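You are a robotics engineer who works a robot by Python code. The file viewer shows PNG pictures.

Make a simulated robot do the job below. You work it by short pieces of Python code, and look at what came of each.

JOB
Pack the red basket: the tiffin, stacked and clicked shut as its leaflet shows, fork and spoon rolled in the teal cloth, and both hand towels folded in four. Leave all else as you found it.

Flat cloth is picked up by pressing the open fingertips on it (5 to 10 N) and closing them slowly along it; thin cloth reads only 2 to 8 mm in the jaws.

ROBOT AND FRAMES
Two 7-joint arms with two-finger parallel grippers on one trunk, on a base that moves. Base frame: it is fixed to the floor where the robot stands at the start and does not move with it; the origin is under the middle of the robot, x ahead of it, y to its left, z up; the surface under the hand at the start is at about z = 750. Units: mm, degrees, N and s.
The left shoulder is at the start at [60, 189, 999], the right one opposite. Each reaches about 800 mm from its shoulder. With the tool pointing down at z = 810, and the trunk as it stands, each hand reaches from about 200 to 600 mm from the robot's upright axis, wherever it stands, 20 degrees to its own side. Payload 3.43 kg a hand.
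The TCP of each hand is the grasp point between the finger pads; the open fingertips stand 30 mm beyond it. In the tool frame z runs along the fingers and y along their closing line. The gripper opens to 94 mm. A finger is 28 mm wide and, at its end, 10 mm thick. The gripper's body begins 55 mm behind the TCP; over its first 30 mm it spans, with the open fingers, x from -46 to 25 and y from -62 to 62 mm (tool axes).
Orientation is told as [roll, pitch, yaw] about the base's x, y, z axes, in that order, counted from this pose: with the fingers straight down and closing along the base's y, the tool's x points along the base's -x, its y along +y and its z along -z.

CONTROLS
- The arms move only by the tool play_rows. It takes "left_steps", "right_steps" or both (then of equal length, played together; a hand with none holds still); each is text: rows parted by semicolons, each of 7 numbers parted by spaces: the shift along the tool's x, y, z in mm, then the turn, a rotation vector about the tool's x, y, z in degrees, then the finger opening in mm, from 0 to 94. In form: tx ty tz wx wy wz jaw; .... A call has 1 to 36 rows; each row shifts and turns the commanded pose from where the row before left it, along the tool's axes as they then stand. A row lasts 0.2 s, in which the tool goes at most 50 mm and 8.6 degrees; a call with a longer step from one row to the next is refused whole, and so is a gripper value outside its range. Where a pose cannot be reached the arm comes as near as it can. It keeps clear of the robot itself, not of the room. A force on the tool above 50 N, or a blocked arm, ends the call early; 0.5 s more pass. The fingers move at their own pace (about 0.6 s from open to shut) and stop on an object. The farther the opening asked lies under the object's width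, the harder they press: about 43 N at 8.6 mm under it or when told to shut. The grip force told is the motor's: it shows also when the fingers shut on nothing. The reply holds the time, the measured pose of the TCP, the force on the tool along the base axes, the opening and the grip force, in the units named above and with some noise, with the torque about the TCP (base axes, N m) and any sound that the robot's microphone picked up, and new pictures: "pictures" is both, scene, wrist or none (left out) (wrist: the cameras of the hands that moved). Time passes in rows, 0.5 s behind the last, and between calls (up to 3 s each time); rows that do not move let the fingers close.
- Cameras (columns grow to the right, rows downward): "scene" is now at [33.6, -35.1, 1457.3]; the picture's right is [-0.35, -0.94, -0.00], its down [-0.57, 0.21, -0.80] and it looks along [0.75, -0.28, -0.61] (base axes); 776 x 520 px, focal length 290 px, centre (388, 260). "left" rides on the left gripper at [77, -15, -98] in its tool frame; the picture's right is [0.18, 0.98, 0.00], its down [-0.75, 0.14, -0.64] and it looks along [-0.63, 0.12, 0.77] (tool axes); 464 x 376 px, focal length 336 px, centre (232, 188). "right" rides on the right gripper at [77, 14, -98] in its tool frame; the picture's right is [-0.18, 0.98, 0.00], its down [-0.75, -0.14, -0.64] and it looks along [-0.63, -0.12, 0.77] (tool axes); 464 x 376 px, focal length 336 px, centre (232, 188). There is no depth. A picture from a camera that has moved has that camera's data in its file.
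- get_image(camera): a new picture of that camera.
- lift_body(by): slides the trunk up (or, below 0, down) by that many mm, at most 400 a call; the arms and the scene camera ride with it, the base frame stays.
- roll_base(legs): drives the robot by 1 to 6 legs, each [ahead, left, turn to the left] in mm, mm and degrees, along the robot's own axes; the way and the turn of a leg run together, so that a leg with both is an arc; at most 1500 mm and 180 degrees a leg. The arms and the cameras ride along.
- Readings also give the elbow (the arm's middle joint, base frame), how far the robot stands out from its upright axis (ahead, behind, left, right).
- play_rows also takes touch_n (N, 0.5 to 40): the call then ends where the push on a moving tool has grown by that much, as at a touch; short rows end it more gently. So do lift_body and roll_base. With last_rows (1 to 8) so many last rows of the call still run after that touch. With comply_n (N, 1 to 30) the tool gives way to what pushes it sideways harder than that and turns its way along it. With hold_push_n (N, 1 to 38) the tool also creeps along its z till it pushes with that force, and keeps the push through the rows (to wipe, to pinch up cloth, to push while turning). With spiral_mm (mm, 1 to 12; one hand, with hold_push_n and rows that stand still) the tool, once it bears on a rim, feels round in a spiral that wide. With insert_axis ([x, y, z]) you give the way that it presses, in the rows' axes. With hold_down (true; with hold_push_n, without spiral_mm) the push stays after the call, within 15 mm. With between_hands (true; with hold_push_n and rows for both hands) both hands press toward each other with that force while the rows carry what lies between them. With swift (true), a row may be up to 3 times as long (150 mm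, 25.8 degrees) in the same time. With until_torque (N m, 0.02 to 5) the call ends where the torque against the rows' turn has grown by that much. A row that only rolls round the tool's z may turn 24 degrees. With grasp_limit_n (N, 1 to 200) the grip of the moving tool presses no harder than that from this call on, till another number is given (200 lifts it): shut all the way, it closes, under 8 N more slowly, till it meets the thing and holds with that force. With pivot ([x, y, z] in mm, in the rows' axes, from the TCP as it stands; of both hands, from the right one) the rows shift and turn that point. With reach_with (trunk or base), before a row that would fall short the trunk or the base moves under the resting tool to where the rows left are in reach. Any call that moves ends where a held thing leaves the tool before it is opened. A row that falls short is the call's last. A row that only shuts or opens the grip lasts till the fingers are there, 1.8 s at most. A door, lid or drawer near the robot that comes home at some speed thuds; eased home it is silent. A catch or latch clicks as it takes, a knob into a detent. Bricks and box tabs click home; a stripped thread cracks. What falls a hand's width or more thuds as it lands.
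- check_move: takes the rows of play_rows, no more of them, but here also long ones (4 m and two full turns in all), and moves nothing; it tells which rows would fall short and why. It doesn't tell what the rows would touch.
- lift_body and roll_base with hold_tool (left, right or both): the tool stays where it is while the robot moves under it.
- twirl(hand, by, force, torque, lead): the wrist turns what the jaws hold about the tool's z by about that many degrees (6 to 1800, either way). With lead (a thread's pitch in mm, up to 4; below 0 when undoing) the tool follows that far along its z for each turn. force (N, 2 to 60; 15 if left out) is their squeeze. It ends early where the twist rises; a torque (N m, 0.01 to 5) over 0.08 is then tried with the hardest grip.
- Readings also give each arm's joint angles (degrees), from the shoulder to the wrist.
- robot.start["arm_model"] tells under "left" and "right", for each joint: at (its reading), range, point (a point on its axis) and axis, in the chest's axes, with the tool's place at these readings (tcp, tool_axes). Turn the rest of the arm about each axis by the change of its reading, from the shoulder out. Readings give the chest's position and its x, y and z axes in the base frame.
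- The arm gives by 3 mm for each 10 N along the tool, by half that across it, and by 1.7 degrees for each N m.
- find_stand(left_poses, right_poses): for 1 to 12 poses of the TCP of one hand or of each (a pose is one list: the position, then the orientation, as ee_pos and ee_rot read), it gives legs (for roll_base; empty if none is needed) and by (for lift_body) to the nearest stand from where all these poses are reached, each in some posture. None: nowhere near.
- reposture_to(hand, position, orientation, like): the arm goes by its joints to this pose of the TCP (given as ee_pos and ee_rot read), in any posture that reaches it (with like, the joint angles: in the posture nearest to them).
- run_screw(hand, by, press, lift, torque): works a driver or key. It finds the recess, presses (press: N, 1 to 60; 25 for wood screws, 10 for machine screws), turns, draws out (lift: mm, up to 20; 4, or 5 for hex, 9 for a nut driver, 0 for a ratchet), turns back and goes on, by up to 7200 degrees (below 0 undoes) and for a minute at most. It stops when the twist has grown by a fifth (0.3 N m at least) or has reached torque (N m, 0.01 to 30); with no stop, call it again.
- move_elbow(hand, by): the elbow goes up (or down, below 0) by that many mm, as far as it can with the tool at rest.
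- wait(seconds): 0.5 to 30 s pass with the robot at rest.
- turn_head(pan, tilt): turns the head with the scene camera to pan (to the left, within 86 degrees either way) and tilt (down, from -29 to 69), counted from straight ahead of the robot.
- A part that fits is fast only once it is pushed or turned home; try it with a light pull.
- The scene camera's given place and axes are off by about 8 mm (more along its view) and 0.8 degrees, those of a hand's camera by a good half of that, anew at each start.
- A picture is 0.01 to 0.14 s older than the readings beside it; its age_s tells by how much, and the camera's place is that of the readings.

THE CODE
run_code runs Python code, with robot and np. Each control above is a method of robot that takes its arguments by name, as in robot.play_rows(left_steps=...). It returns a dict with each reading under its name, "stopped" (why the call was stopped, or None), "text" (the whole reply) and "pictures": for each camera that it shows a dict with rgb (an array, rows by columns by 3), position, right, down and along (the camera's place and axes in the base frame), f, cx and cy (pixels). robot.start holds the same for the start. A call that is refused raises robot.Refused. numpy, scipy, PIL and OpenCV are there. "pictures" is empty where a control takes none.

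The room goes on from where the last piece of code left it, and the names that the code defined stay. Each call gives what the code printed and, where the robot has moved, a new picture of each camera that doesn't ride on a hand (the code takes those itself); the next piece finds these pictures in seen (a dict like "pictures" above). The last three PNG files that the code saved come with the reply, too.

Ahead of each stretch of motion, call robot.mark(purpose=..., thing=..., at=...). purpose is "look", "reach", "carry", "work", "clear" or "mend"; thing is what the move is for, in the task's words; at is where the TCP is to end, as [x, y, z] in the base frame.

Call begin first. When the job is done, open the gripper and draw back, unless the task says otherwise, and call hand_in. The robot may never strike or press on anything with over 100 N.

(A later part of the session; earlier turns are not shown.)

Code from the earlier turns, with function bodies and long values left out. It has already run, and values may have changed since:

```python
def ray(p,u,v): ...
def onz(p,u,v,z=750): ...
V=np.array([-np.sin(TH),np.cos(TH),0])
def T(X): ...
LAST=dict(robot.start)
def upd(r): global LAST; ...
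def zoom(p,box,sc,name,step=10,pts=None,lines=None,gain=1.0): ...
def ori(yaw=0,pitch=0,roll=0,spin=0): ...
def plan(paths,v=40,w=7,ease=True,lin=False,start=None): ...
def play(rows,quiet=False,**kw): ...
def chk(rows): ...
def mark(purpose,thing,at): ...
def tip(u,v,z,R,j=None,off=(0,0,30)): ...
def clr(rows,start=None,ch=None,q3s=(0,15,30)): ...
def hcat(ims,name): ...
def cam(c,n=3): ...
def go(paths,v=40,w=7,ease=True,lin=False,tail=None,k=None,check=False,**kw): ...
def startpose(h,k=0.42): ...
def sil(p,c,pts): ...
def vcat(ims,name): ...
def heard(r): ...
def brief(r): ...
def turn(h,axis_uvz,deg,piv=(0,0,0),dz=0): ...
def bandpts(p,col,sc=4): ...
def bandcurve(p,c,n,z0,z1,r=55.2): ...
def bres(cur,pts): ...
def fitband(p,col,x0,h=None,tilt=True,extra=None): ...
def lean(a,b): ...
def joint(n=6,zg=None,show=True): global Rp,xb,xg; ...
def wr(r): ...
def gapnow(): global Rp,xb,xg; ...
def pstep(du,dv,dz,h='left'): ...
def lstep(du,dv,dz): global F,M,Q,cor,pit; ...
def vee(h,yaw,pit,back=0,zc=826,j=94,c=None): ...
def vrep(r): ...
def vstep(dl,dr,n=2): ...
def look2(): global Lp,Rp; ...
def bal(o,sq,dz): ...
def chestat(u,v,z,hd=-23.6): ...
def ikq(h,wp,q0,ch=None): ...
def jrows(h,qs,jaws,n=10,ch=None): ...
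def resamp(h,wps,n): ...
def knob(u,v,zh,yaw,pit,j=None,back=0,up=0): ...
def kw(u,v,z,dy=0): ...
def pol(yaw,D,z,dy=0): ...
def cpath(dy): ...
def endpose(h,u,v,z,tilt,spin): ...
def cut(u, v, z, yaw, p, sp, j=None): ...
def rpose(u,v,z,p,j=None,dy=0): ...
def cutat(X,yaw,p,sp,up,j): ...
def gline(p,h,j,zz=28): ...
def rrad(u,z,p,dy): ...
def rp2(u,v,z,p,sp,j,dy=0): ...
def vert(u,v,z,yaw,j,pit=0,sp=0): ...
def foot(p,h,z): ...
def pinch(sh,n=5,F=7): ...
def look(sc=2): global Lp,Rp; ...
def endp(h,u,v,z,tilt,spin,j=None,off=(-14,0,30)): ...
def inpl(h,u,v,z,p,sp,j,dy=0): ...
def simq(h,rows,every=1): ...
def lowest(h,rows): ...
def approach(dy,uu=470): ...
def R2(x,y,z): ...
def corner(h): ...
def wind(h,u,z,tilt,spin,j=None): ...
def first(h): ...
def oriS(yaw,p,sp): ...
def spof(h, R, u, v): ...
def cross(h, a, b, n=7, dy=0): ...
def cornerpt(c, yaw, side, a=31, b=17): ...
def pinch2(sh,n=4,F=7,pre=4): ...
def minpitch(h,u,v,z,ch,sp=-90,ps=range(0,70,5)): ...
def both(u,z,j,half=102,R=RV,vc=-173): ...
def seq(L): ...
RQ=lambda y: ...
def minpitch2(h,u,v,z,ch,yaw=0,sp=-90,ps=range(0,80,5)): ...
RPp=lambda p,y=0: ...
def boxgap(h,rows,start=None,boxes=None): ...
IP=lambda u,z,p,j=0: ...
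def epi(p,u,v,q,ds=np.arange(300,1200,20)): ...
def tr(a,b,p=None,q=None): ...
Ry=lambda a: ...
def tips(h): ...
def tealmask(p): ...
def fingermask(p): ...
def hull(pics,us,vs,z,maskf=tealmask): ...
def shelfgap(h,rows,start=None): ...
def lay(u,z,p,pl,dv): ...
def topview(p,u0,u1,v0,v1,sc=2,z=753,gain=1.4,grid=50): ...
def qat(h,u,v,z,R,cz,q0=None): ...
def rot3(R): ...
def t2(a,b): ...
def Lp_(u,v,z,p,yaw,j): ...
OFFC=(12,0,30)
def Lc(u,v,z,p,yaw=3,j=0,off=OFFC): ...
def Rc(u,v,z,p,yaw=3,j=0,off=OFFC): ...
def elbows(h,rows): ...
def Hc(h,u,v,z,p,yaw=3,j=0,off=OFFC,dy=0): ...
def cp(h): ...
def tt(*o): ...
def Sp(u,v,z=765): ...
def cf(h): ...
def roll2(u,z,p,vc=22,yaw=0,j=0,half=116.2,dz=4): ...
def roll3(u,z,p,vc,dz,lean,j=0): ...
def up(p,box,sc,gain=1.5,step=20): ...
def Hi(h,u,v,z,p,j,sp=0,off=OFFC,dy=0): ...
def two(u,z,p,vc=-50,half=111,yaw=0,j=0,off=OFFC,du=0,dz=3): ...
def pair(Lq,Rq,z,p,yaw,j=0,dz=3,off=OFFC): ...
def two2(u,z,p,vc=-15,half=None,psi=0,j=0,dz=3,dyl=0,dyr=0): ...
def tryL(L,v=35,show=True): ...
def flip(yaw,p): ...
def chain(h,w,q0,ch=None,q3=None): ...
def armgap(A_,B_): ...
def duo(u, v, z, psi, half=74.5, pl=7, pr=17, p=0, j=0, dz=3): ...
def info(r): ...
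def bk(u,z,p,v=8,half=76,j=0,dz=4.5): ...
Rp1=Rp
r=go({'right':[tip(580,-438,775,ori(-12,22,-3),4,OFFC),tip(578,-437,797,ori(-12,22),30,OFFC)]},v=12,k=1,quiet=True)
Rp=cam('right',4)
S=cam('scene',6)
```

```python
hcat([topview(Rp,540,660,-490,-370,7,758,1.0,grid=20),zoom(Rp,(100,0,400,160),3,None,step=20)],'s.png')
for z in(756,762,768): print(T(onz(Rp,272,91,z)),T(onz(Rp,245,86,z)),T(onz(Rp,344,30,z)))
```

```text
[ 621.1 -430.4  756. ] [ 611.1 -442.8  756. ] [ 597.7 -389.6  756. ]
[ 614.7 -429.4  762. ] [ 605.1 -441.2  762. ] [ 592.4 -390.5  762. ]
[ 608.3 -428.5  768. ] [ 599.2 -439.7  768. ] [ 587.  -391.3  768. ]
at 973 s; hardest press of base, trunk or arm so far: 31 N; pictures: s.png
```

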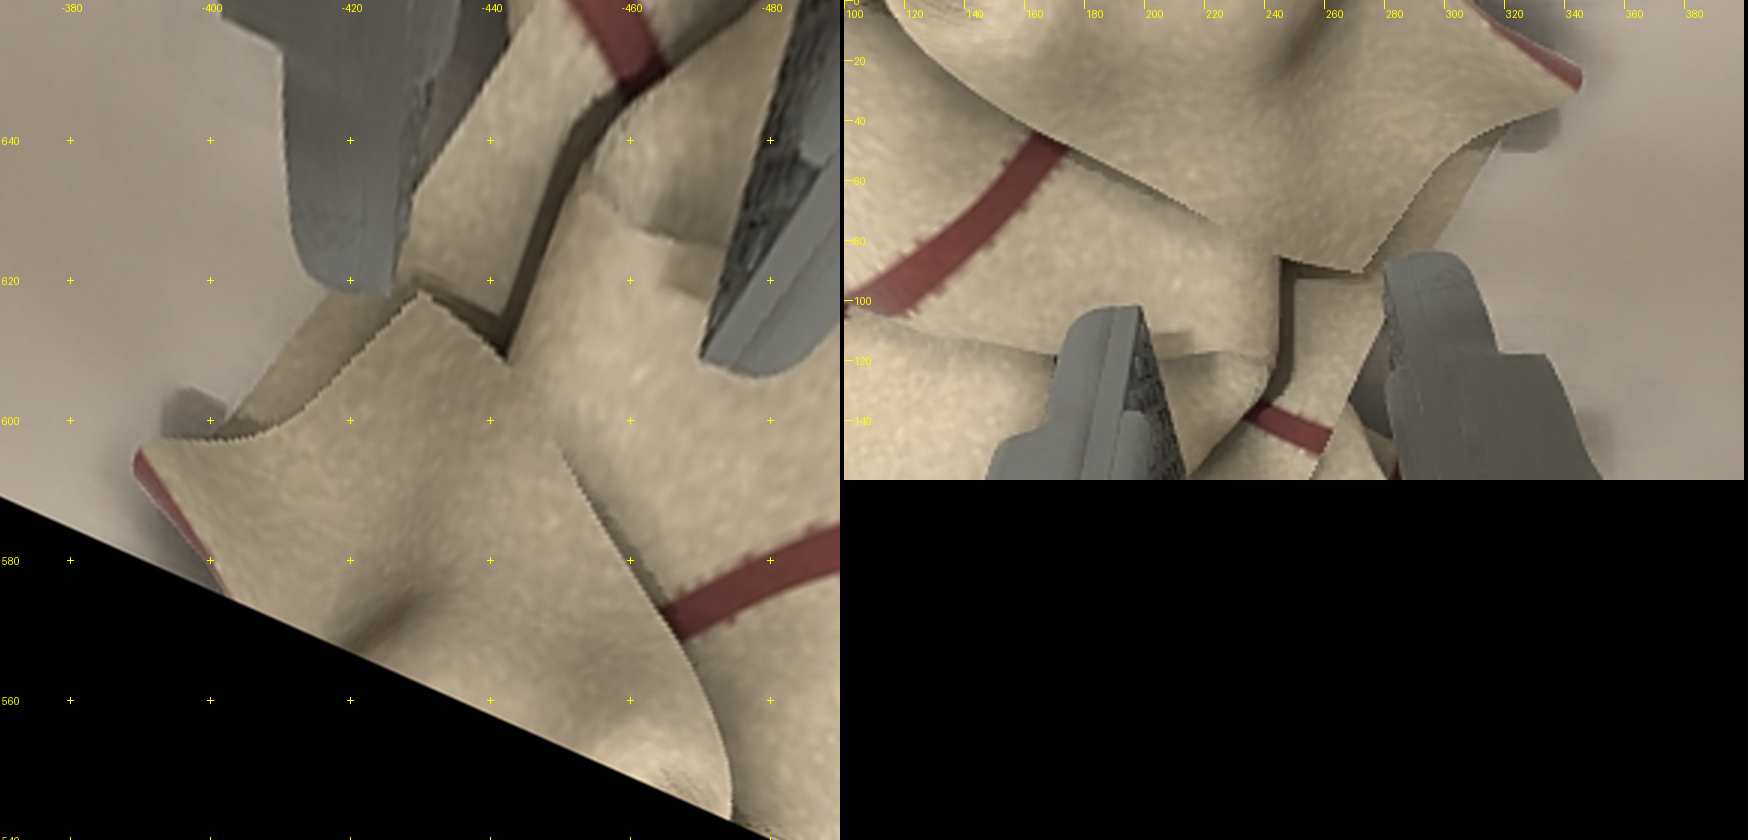

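```python
hcat([topview(S,500,660,-500,-350,5,763,1.6,grid=20),topview(Rp,500,660,-500,-350,5,763,1.0,grid=20)],'s.png')
```

```text
at 973 s; hardest press of base, trunk or arm so far: 31 N; pictures: s.png
```

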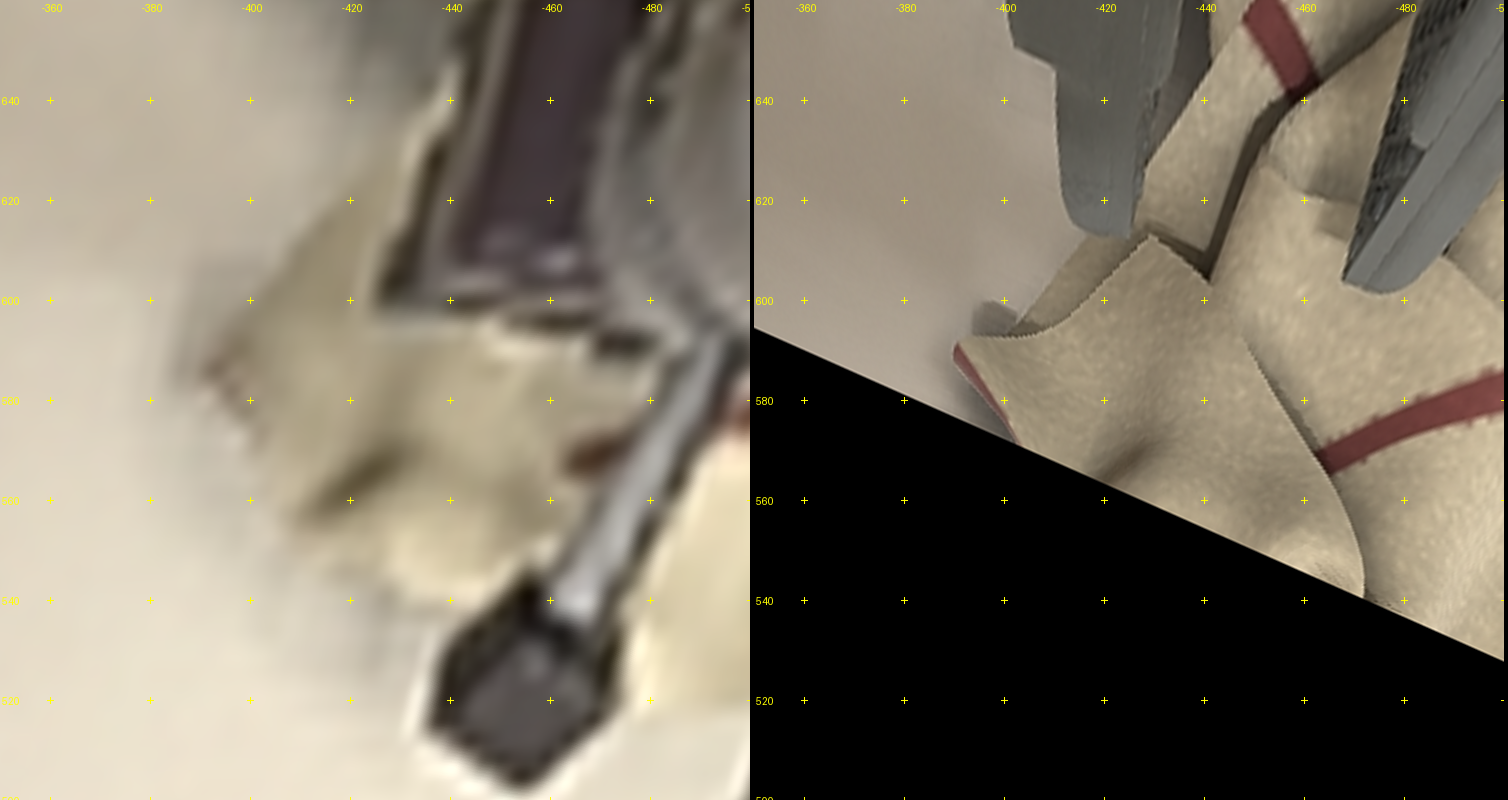

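```python
Rg=ori(12,18)
rows=plan({'right':[tip(570,-412,792,ori(2,20),38,OFFC),tip(567,-405,775,Rg,38,OFFC),tip(566,-405,757,Rg,38,OFFC)]},v=14,w=6)
c=chk(rows);clr(rows);shelfgap('right',rows['right']);simq('right',rows['right'])
if 'every row' in c['text']:
    mark('reach','beige hand towel',(568,-405,788))
    r=play(rows,quiet=True);brief(r);info(r)
    Rp=cam('right',3);zoom(Rp,(120,0,400,200),5,'a.png',step=10)
```

```text
7 rows: every row is in reach
right clear min 67 at row 3 of 7, end 77; wrist dist max 561
right gap to shelf [59, 62, 62, 57, 54, 62, 64]
right [[32, 13, -49], [33, 15, -54], [33, 17, -58], [31, 20, -62], [29, 23, -65], [29, 24, -64], [29, 24, -64]] [27, 93, 30, 20, 29, 24, -64]
  left [450.3  79.5 970.2] F [ 0.5 -0.1 -0.2] Tq [-0.0, 0.09, -0.01] gap 23.1 |  right [ 567.5 -404.1  788.6] F [-0.   0.3  0.1] Tq [-0.05, -0.01, -0.01] gap 37.6 |[] 
['left_joint angles: [-13.7, 51.4, 15.2, 107.5, 1.0, 1.9, 12.7]', 'right_joint angles: [26.7, 92.9, 31.1, 20.5, 28.4, 24.1, -63.7]', 'chest position: [28.0, -37.4, 1311.1]', 'hardest press of base, trunk or arm so far: 31 N', 'stops so far: 3, the hardest at 79 N']
[440.3  79.1 939.5] [ 565.3 -404.4  756.4]
at 975 s; hardest press of base, trunk or arm so far: 31 N; pictures: scene, a.png
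```

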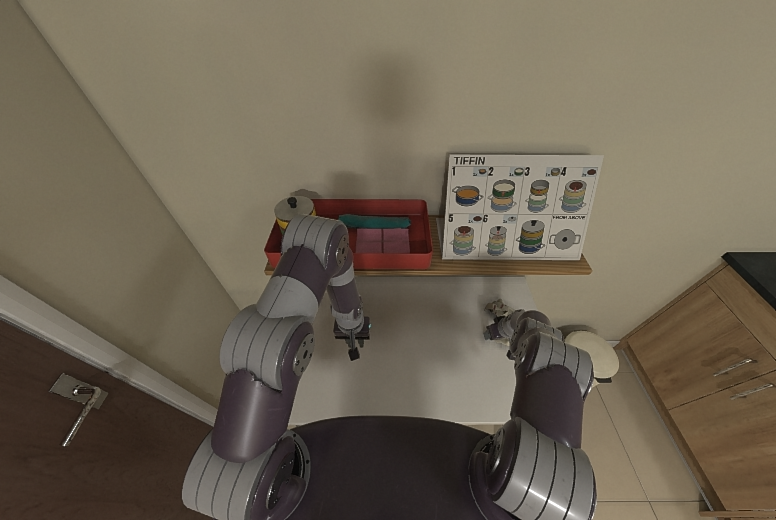

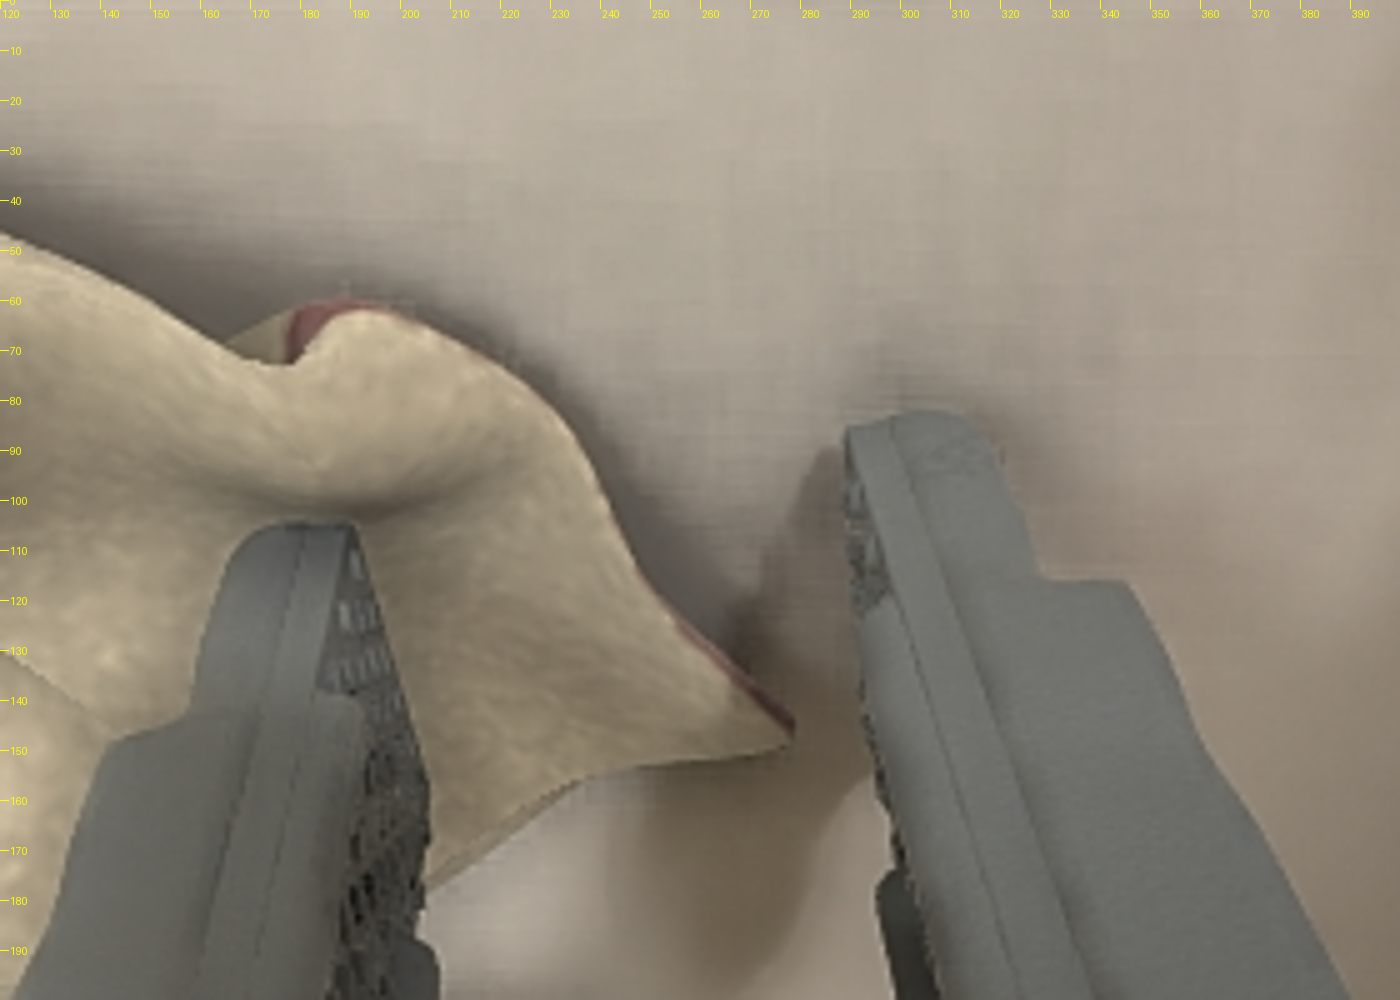

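```python
mark('work','beige hand towel',(571,-418,786))
r=pinch2({'right':(0.2,-0.8)},n=2,pre=2,F=5);brief(r);info(r);print(LAST['right_gripper_force'])
Rp=cam('right',3);zoom(Rp,(120,0,400,200),5,'a.png',step=10)
```

```text
left [450.1  80.1 970.2] F [ 0.5 -0.1 -0.2] Tq [-0.02, 0.09, -0.01] gap 23.1 |  right [ 572.6 -417.7  786.6] F [-0.5  1.7  4.6] Tq [-0.06, -0.03, -0.03] gap 2.0 |[] 
['left_joint angles: [-13.7, 51.5, 15.2, 107.4, 1.1, 1.9, 12.6]', 'right_joint angles: [27.9, 98.4, 24.3, 18.8, 25.8, 27.2, -62.0]', 'chest position: [27.7, -36.7, 1311.2]', 'hardest press of base, trunk or arm so far: 31 N', 'stops so far: 3, the hardest at 79 N']
[440.1  79.6 939.5] [ 570.3 -418.1  754.4]
42.7
at 976 s; hardest press of base, trunk or arm so far: 31 N; pictures: scene, a.png
```

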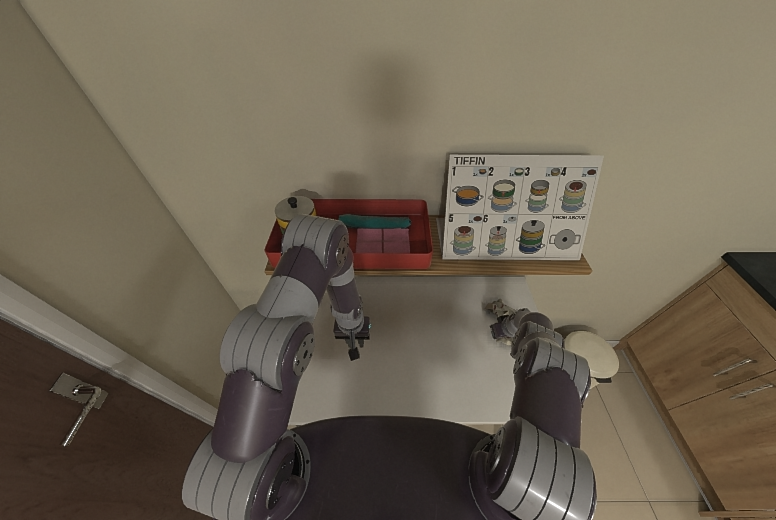

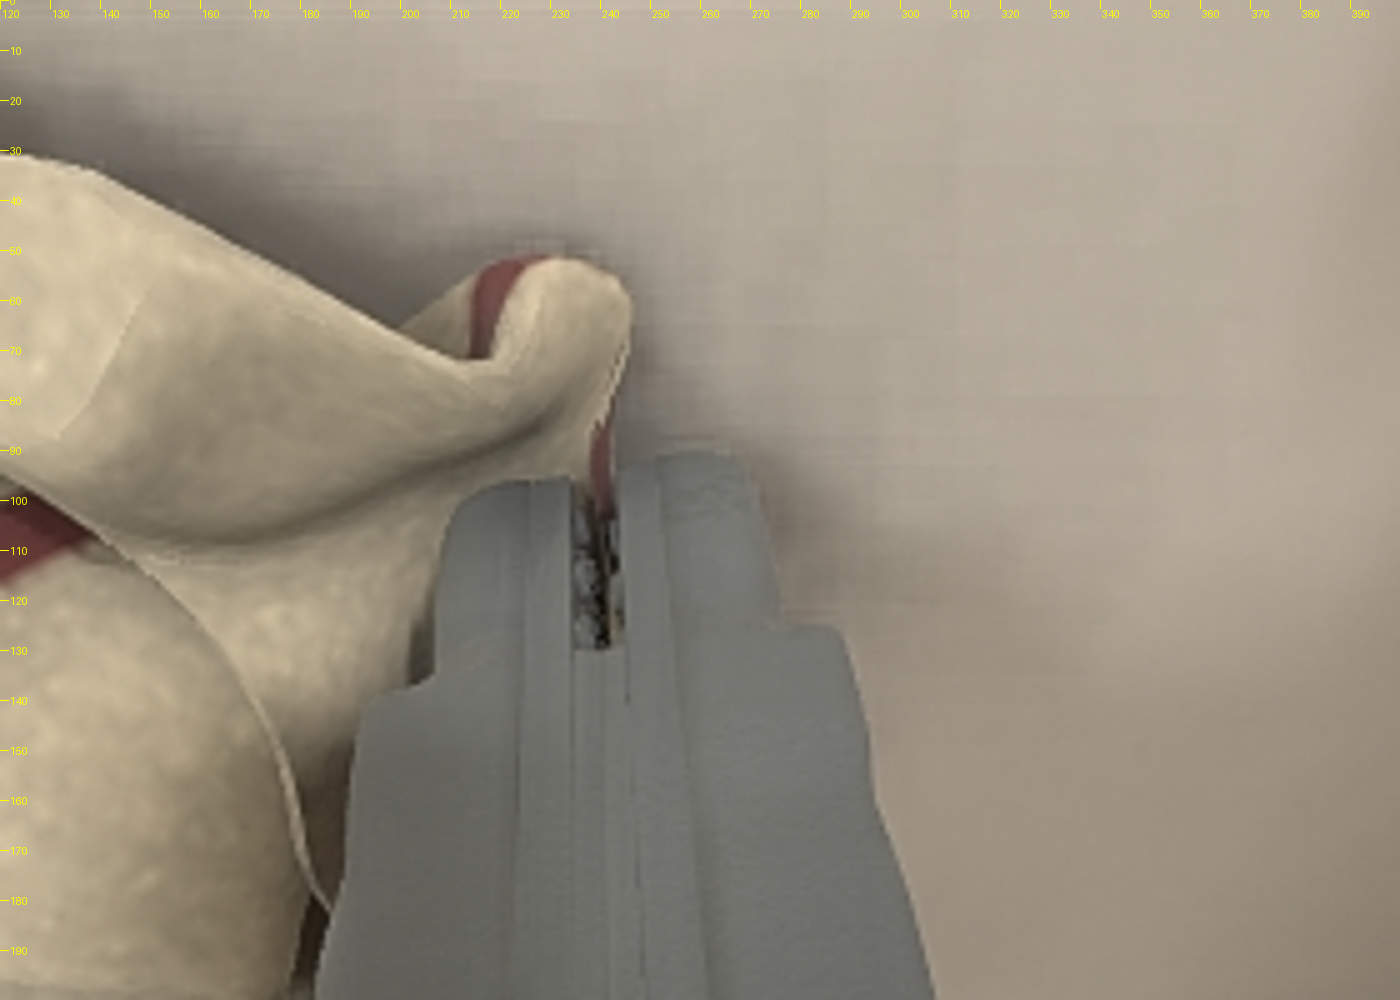

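```python
st={'right':startpose('right')}
wp=[Hc('right',545,-395,800,17,6),Hc('right',490,-320,920,10,3),Hc('right',445,-210,1050,5,0),Hc('right',425,-130,1135,6,0)]
rows=plan({'right':wp},v=38,start=st)
c=chk(rows);clr(rows,start=st);shelfgap('right',rows['right']);simq('right',rows['right'])
if 'every row' in c['text']:
    mark('carry','beige hand towel',(433,-130,1165))
    r=play(rows,quiet=True);brief(r);info(r)
    r=upd(robot.wait(seconds=1.0))
    Lp=cam('left',1);Rp=cam('right',1);hcat([zoom(p_,(0,0,464,280),2,None,step=40,gain=1.1) for p_ in(Lp,Rp)],'a.png')
    S=cam('scene',1);zoom(S,(370,290,480,400),9,'s.png',step=10,gain=1.5)
```

```text
15 rows: every row is in reach
right clear min 69 at row 1 of 15, end 141; wrist dist max 554
right gap to shelf [59, 60, 63, 63, 68, 68, 71, 76, 82, 90, 102, 113, 121, 132, 139]
right [[25, 20, -59], [11, 7, -40], [-2, 5, -24], [-3, 5, -21], [-2, 6, -20], [-1, 7, -18], [-1, 9, -15], [-1, 11, -11], [-1, 13, -8], [-1, 16, -4], [0, 20, -1], [0, 23, 3], [0, 26, 7], [0, 30, 11], [0, 32, 13]] [-14, -1, 43, 100, 0, 32, 13]
  left [450.4  80.2 970.1] F [ 0.2 -0.1 -0.7] Tq [-0.01, 0.05, 0.0] gap 23.1 |  right [ 432.8 -128.9 1165.8] F [-0.2  0.4 -0.3] Tq [-0.07, -0.02, 0.03] gap 2.0 |[] 
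['left_joint angles: [-13.7, 51.5, 15.2, 107.3, 1.1, 2.0, 12.6]', 'right_joint angles: [-14.2, 0.2, 41.2, 101.7, -0.8, 30.9, 14.9]', 'chest position: [27.9, -36.4, 1311.2]', 'hardest press of base, trunk or arm so far: 31 N', 'stops so far: 3, the hardest at 79 N']
[440.4  79.7 939.4] [ 424.  -128.3 1134.7]
at 983 s; hardest press of base, trunk or arm so far: 31 N; pictures: scene, a.png, s.png
```

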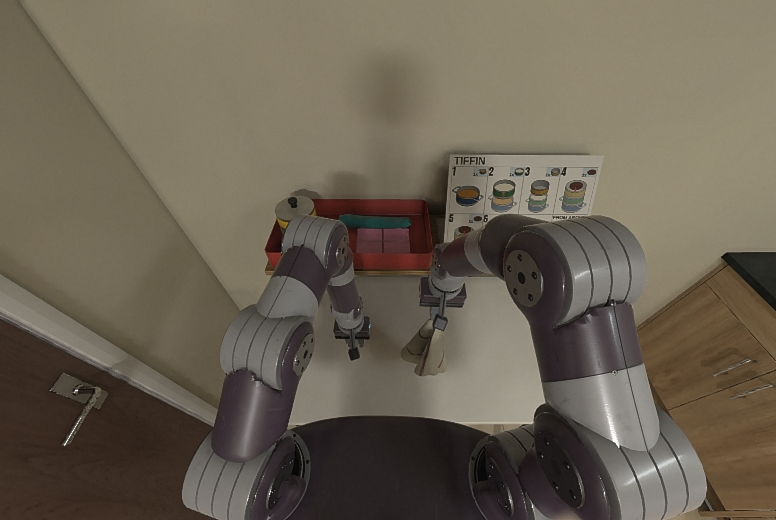

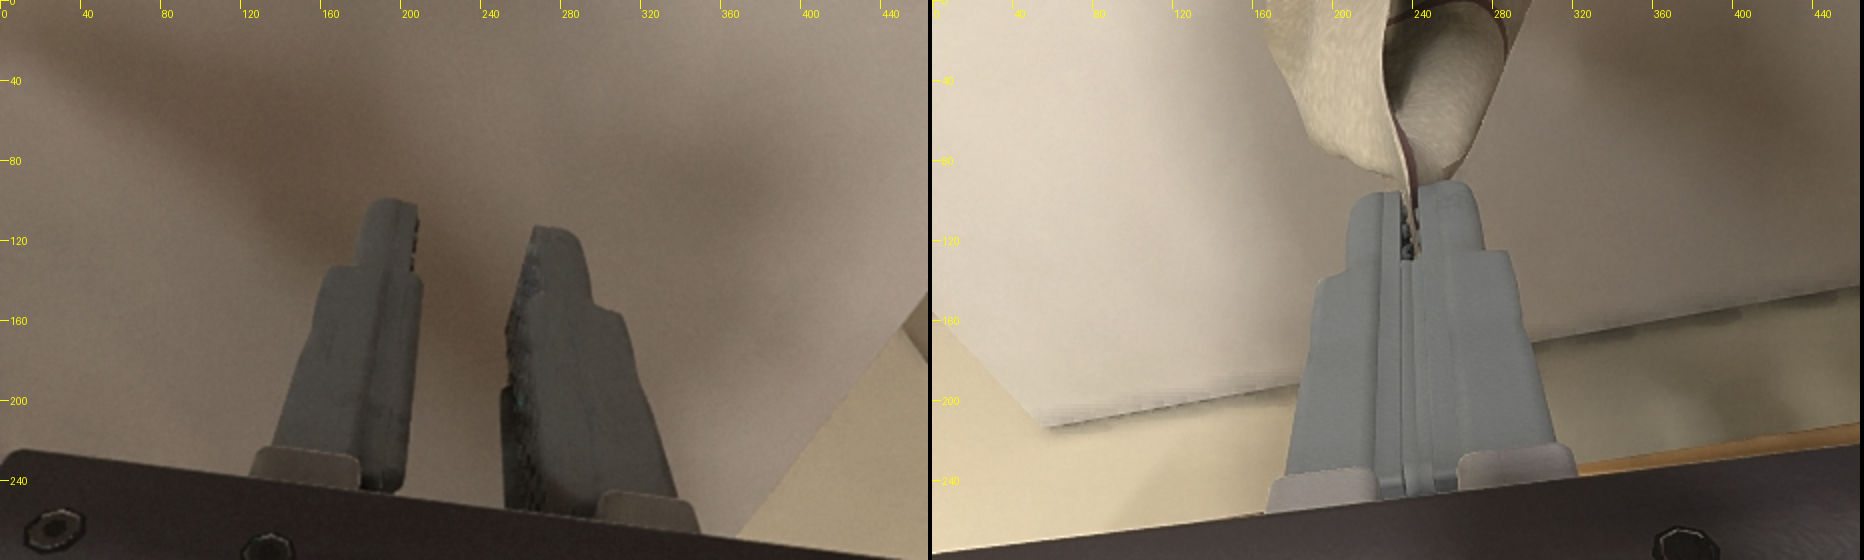

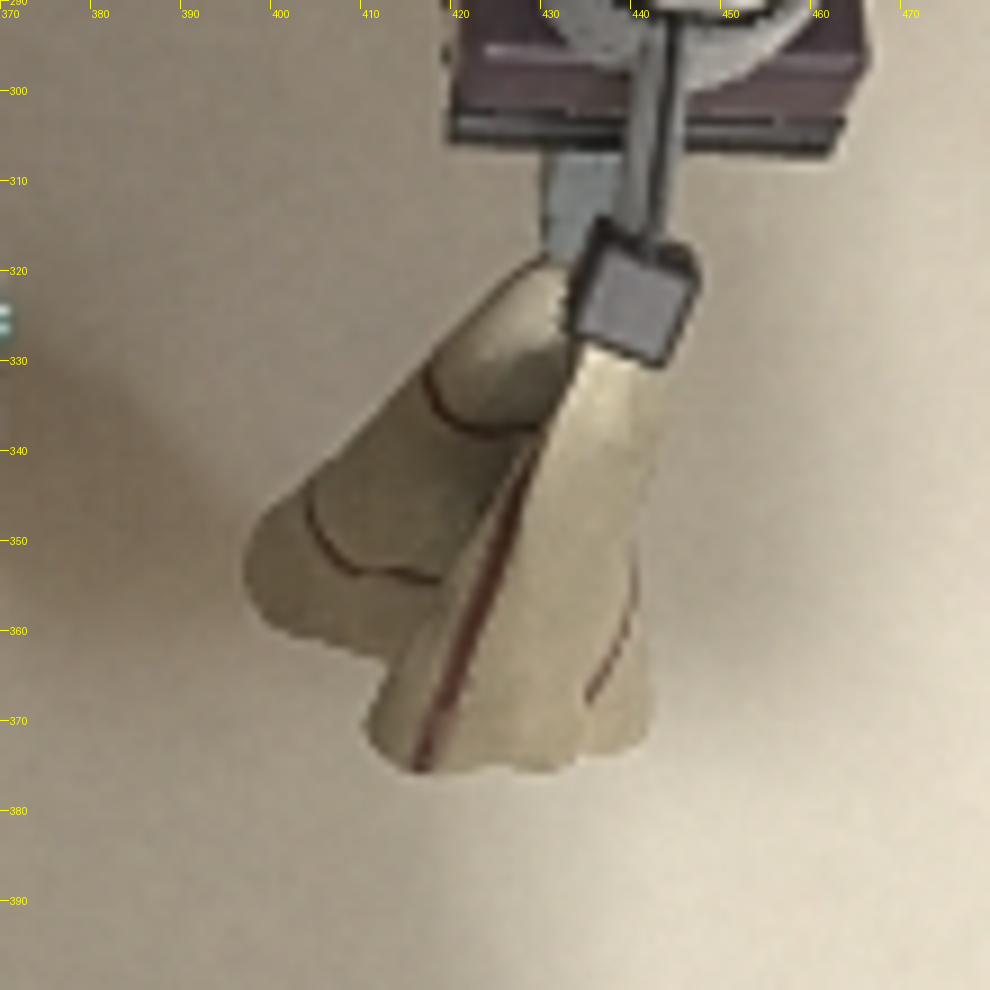

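```python
st={'left':startpose('left')}
wp=[tip(452,70,925,ori(-45,14),36),tip(462,50,900,ori(-90,35),46)]
rows=plan({'left':wp},v=38,w=8.3,start=st)
c=chk(rows);clr(rows,start=st);shelfgap('left',rows['left']);simq('left',rows['left'])
if 'every row' in c['text']:
    mark('reach','beige hand towel',(462,65,925))
    r=play(rows,quiet=True);brief(r);info(r)
    Lp=cam('left',1);zoom(Lp,(0,0,464,280),3.5,'a.png',step=20,gain=1.4)
    S=cam('scene',1);zoom(S,(370,290,480,400),9,'s.png',step=10,gain=1.5)
```

```text
13 rows: every row is in reach
left clear min 90 at row 12 of 13, end 90; wrist dist max 424
left gap to shelf [103, 99, 96, 94, 92, 91, 91, 90, 90, 89, 89, 89, 86]
left [[9, 2, 0], [19, 4, -17], [24, 6, -31], [29, 8, -43], [32, 10, -55], [36, 13, -66], [45, 16, -84], [55, 20, -103], [58, 25, -115], [58, 31, -123], [57, 36, -130], [56, 42, -136], [55, 45, -139]] [3, 38, 88, 27, 55, 45, -139]
  left [462.2  66.5 924.9] F [ 0.7 -0.3 -0.3] Tq [-0.0, 0.11, -0.08] gap 45.2 |  right [ 433.  -128.3 1166.4] F [-0.5  0.6 -0.2] Tq [-0.09, -0.06, 0.03] gap 2.0 |[] 
['left_joint angles: [2.8, 46.4, 56.6, 62.8, -111.2, -37.7, 23.2]', 'right_joint angles: [-14.3, 0.0, 40.8, 101.7, -0.8, 31.5, 14.9]', 'chest position: [28.1, -35.6, 1308.1]', 'hardest press of base, trunk or arm so far: 31 N', 'stops so far: 3, the hardest at 79 N']
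[462.3  59.2 893.4] [ 424.1 -127.8 1135.3]
at 990 s; hardest press of base, trunk or arm so far: 31 N; pictures: scene, a.png, s.png
```

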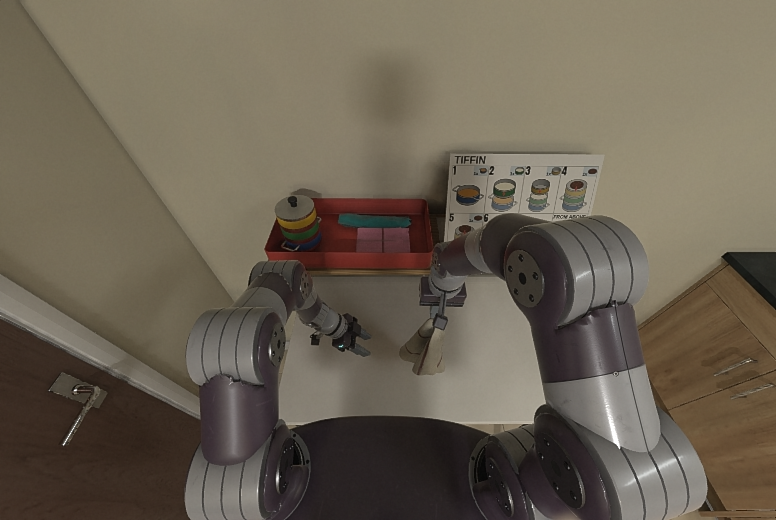

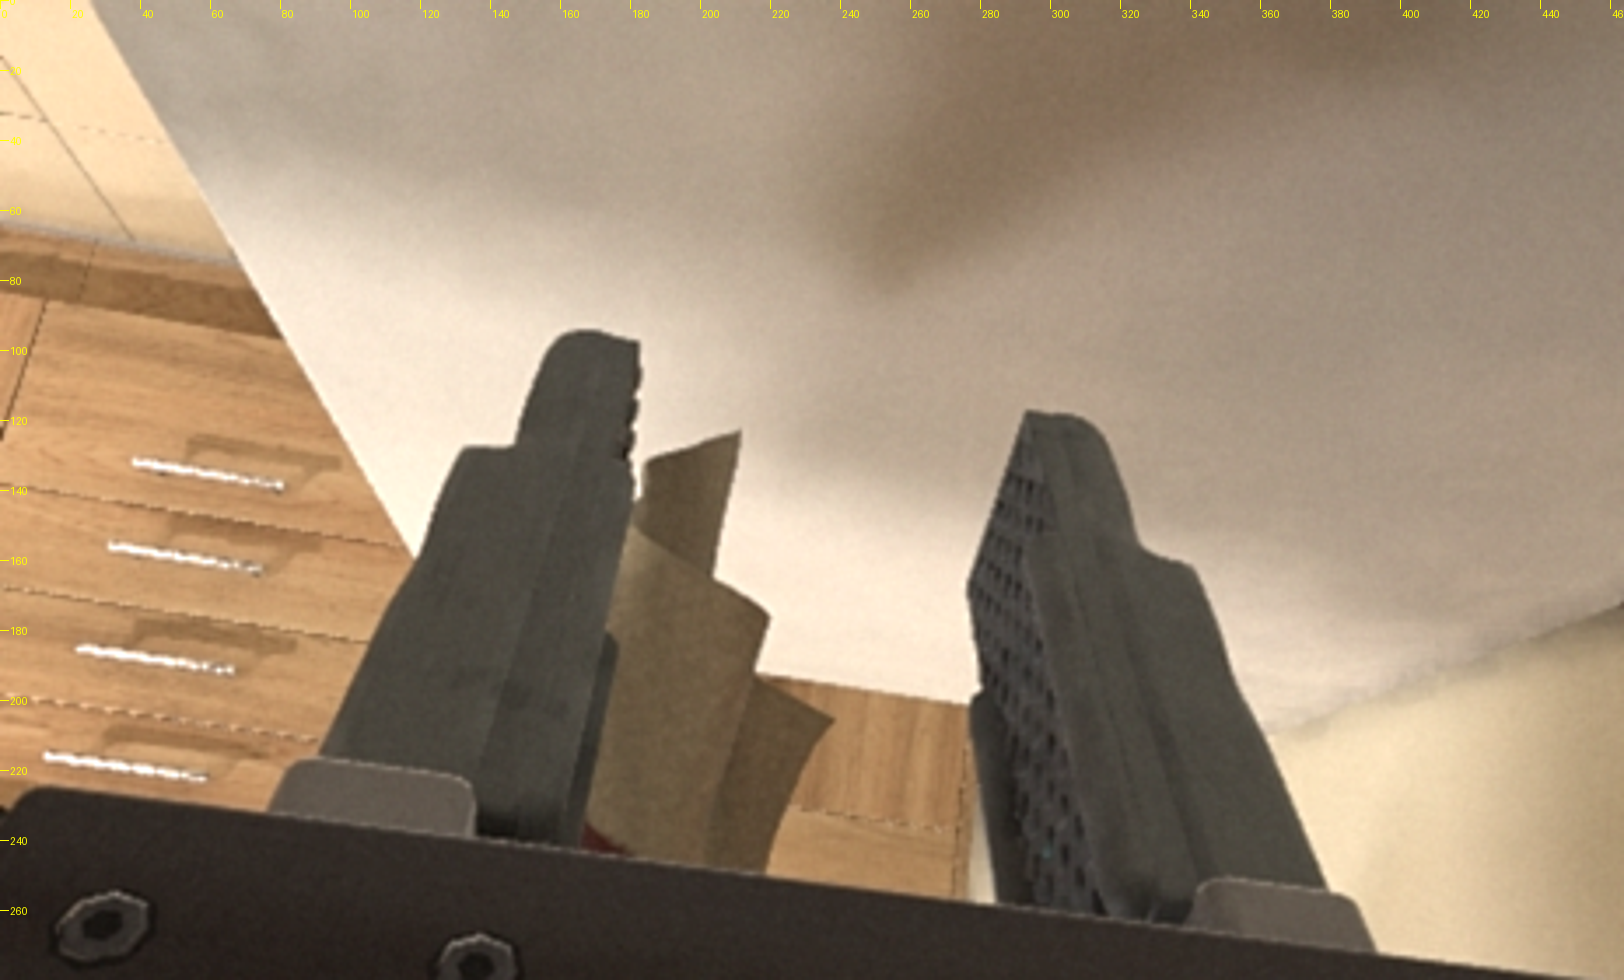

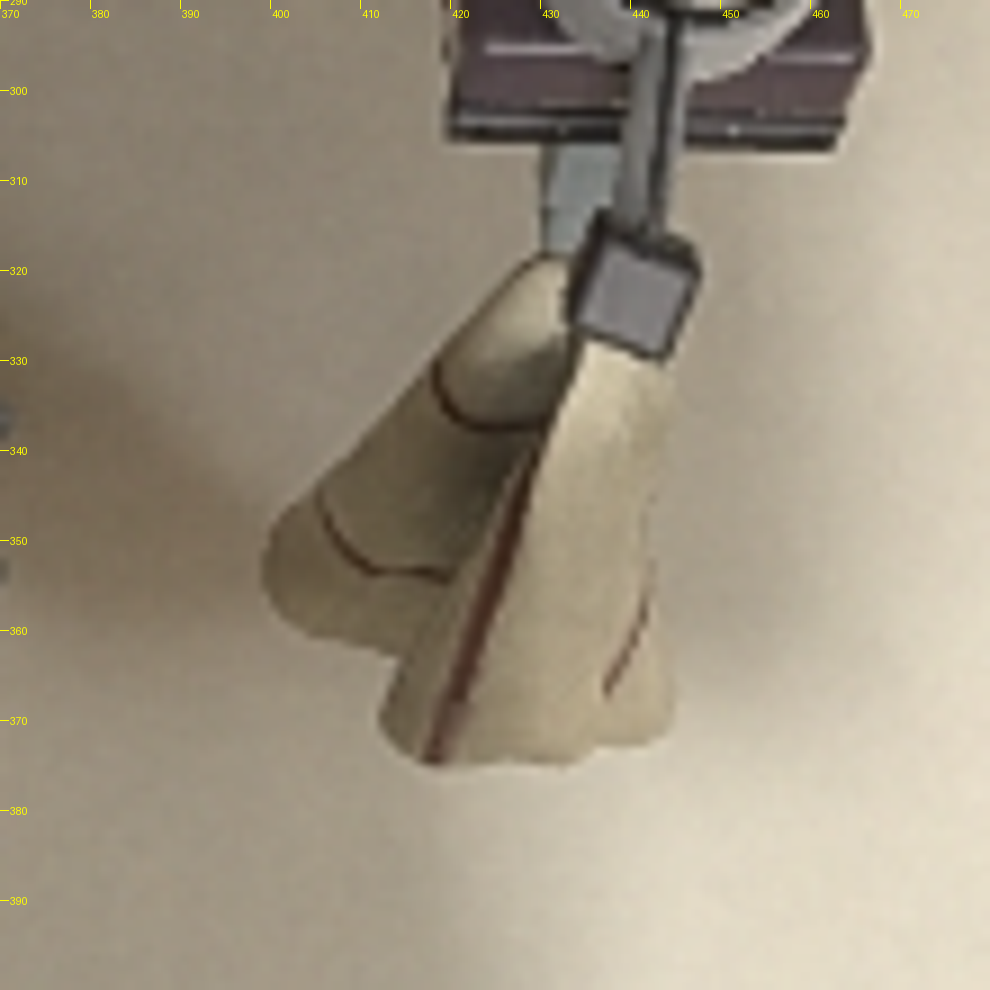

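```python
for v_ in(-90,-120,-150):
    o,d=ray(Lp,238,205);X=o+d*(v_-o@V)/(d@V);print(T(X),np.linalg.norm(T(X)-tips('right')).round())
o,d=ray(Lp,211,123);X=o+d*(-130-o@V)/(d@V);print('lowest',T(X))
st={h:startpose(h) for h in('left','right')}
tp=tips('right')
PP={'right':[Hc('right',tp[0],tp[1],1137,6,90,0,(0,0,30))],'left':[tip(432,25,900,ori(-90,35),46)]}
rows=plan(PP,v=30,w=7,start=st)
c=chk(rows)
if 'every row' in c['text']:
    mark('reach','beige hand towel',(432,40,925))
    r=play(rows,quiet=True);brief(r);info(r)
    r=upd(robot.wait(seconds=1.0))
    Lp=cam('left',1);zoom(Lp,(100,40,380,270),4,'a.png',step=20,gain=1.4)
    S=cam('scene',1);zoom(S,(360,290,470,400),9,'s.png',step=10,gain=1.5)
```

```text
[487.7 -90.  899.8] 245.0
[ 492.2 -120.   893. ] 250.0
[ 496.7 -150.   886.1] 259.0
lowest [ 457.  -130.   809.7]
14 rows: every row is in reach
  left [432.8  43.  923.9] F [ 1.  -0.6 -0.3] Tq [0.03, 0.13, -0.09] gap 45.2 |  right [ 432.5 -129.2 1165.9] F [-0.2  0.4 -0.2] Tq [-0.05, -0.02, -0.05] gap 2.0 |[] 
['left_joint angles: [-1.0, 41.6, 63.1, 65.1, -102.7, -35.8, 17.3]', 'right_joint angles: [-13.8, 0.4, 40.1, 102.5, 0.5, 30.9, -76.7]', 'chest position: [27.9, -35.8, 1308.0]', 'hardest press of base, trunk or arm so far: 31 N', 'stops so far: 3, the hardest at 79 N']
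[432.9  35.7 892.4] [ 435.6 -140.3 1135.7]
at 996 s; hardest press of base, trunk or arm so far: 31 N; pictures: scene, a.png, s.png
```

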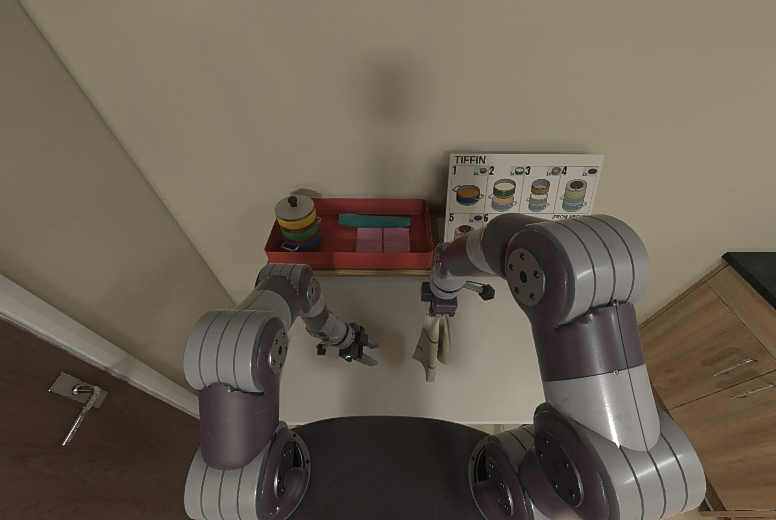

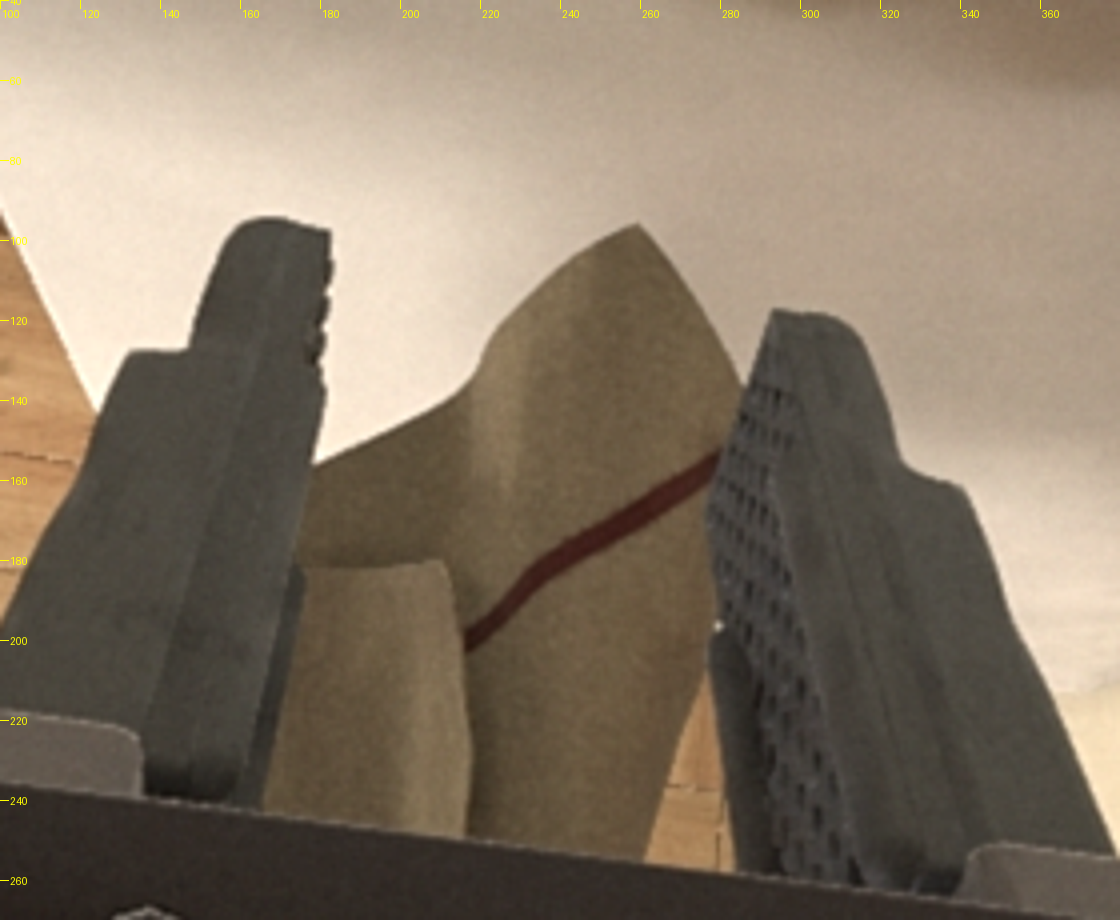

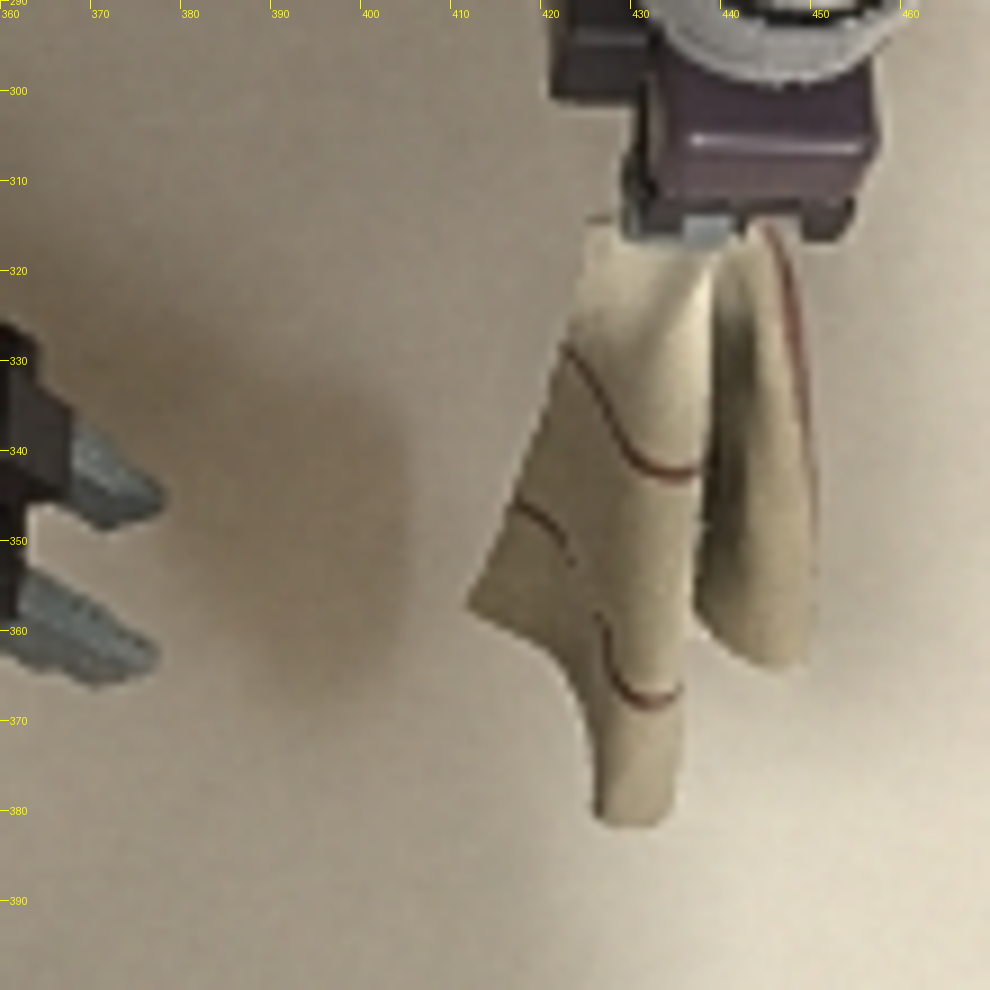

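```python
X4=tt((S,412,357.5),(Lp,211,180))
print(np.linalg.norm(X4-tips('right')))
tt((S,421,362),(Lp,178,182))
tt((S,417,346),(Lp,216,250))
Lp=cam('left',1);S=cam('scene',1)
hcat([zoom(Lp,(140,120,300,260),5,None,step=10,gain=1.4),zoom(S,(400,325,445,390),11,None,step=5,gain=1.5)],'a.png')
```

```text
[428.9 -90.  886.1] [3.0, 3.0]
253.03338052392147
[ 408.4 -116.5  886.9] [3.0, 3.0]
[ 441.6 -101.8  938.5] [1.8, 1.8]
at 996 s; hardest press of base, trunk or arm so far: 31 N; pictures: a.png
```

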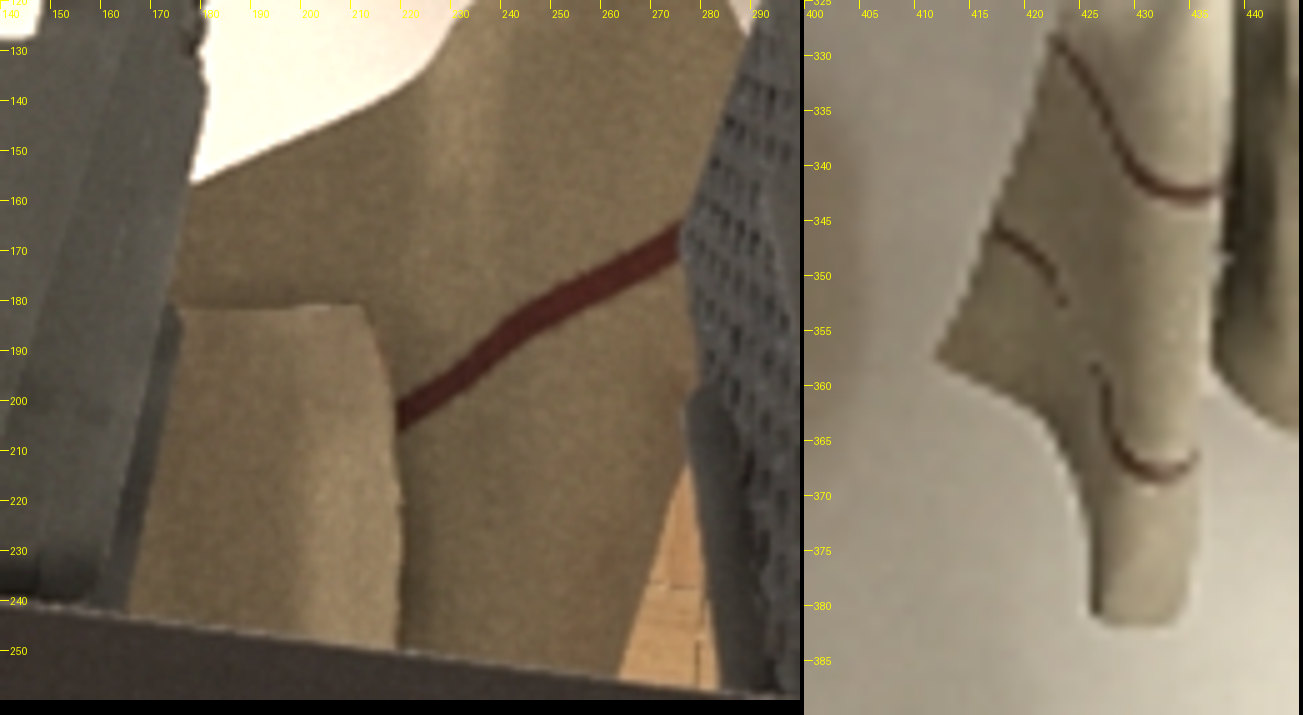

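```python
Rg=ori(-110,41)
wp=[tip(440,-45,897,ori(-103,39),44),tip(426,-106,894,Rg,44)]
rows=plan({'left':wp},v=[30,16])
c=chk(rows);shelfgap('left',rows['left']);clr(rows)
if 'every row' in c['text']:
    mark('reach','beige hand towel',(433,-88,917))
    r=play(rows,quiet=True);brief(r);info(r)
    Lp=cam('left',1);S=cam('scene',1)
    hcat([zoom(Lp,(130,20,350,260),4,None,step=20,gain=1.4),zoom(S,(385,315,460,390),11,None,step=5,gain=1.5)],'a.png')
```

```text
8 rows: every row is in reach
left gap to shelf [105, 84, 61, 52, 46, 42, 40, 40]
left clear min 72 at row 5 of 8, end 74; wrist dist max 465
  left [432.2 -87.9 916.5] F [ 1.4  0.1 -0.6] Tq [-0.07, 0.18, -0.14] gap 45.2 |  right [ 432.7 -130.  1166. ] F [-0.2  0.4 -0.3] Tq [-0.05, -0.02, -0.06] gap 2.0 |[] 
['left_joint angles: [-18.5, 58.0, 47.5, 55.3, -111.9, -44.9, 27.6]', 'right_joint angles: [-13.7, 0.4, 40.0, 102.4, 0.5, 31.0, -76.8]', 'chest position: [27.8, -36.5, 1308.2]', 'hardest press of base, trunk or arm so far: 31 N', 'stops so far: 3, the hardest at 79 N']
[428.4 -97.9 886. ] [ 435.8 -141.1 1135.8]
at 999 s; hardest press of base, trunk or arm so far: 31 N; pictures: scene, a.png
```

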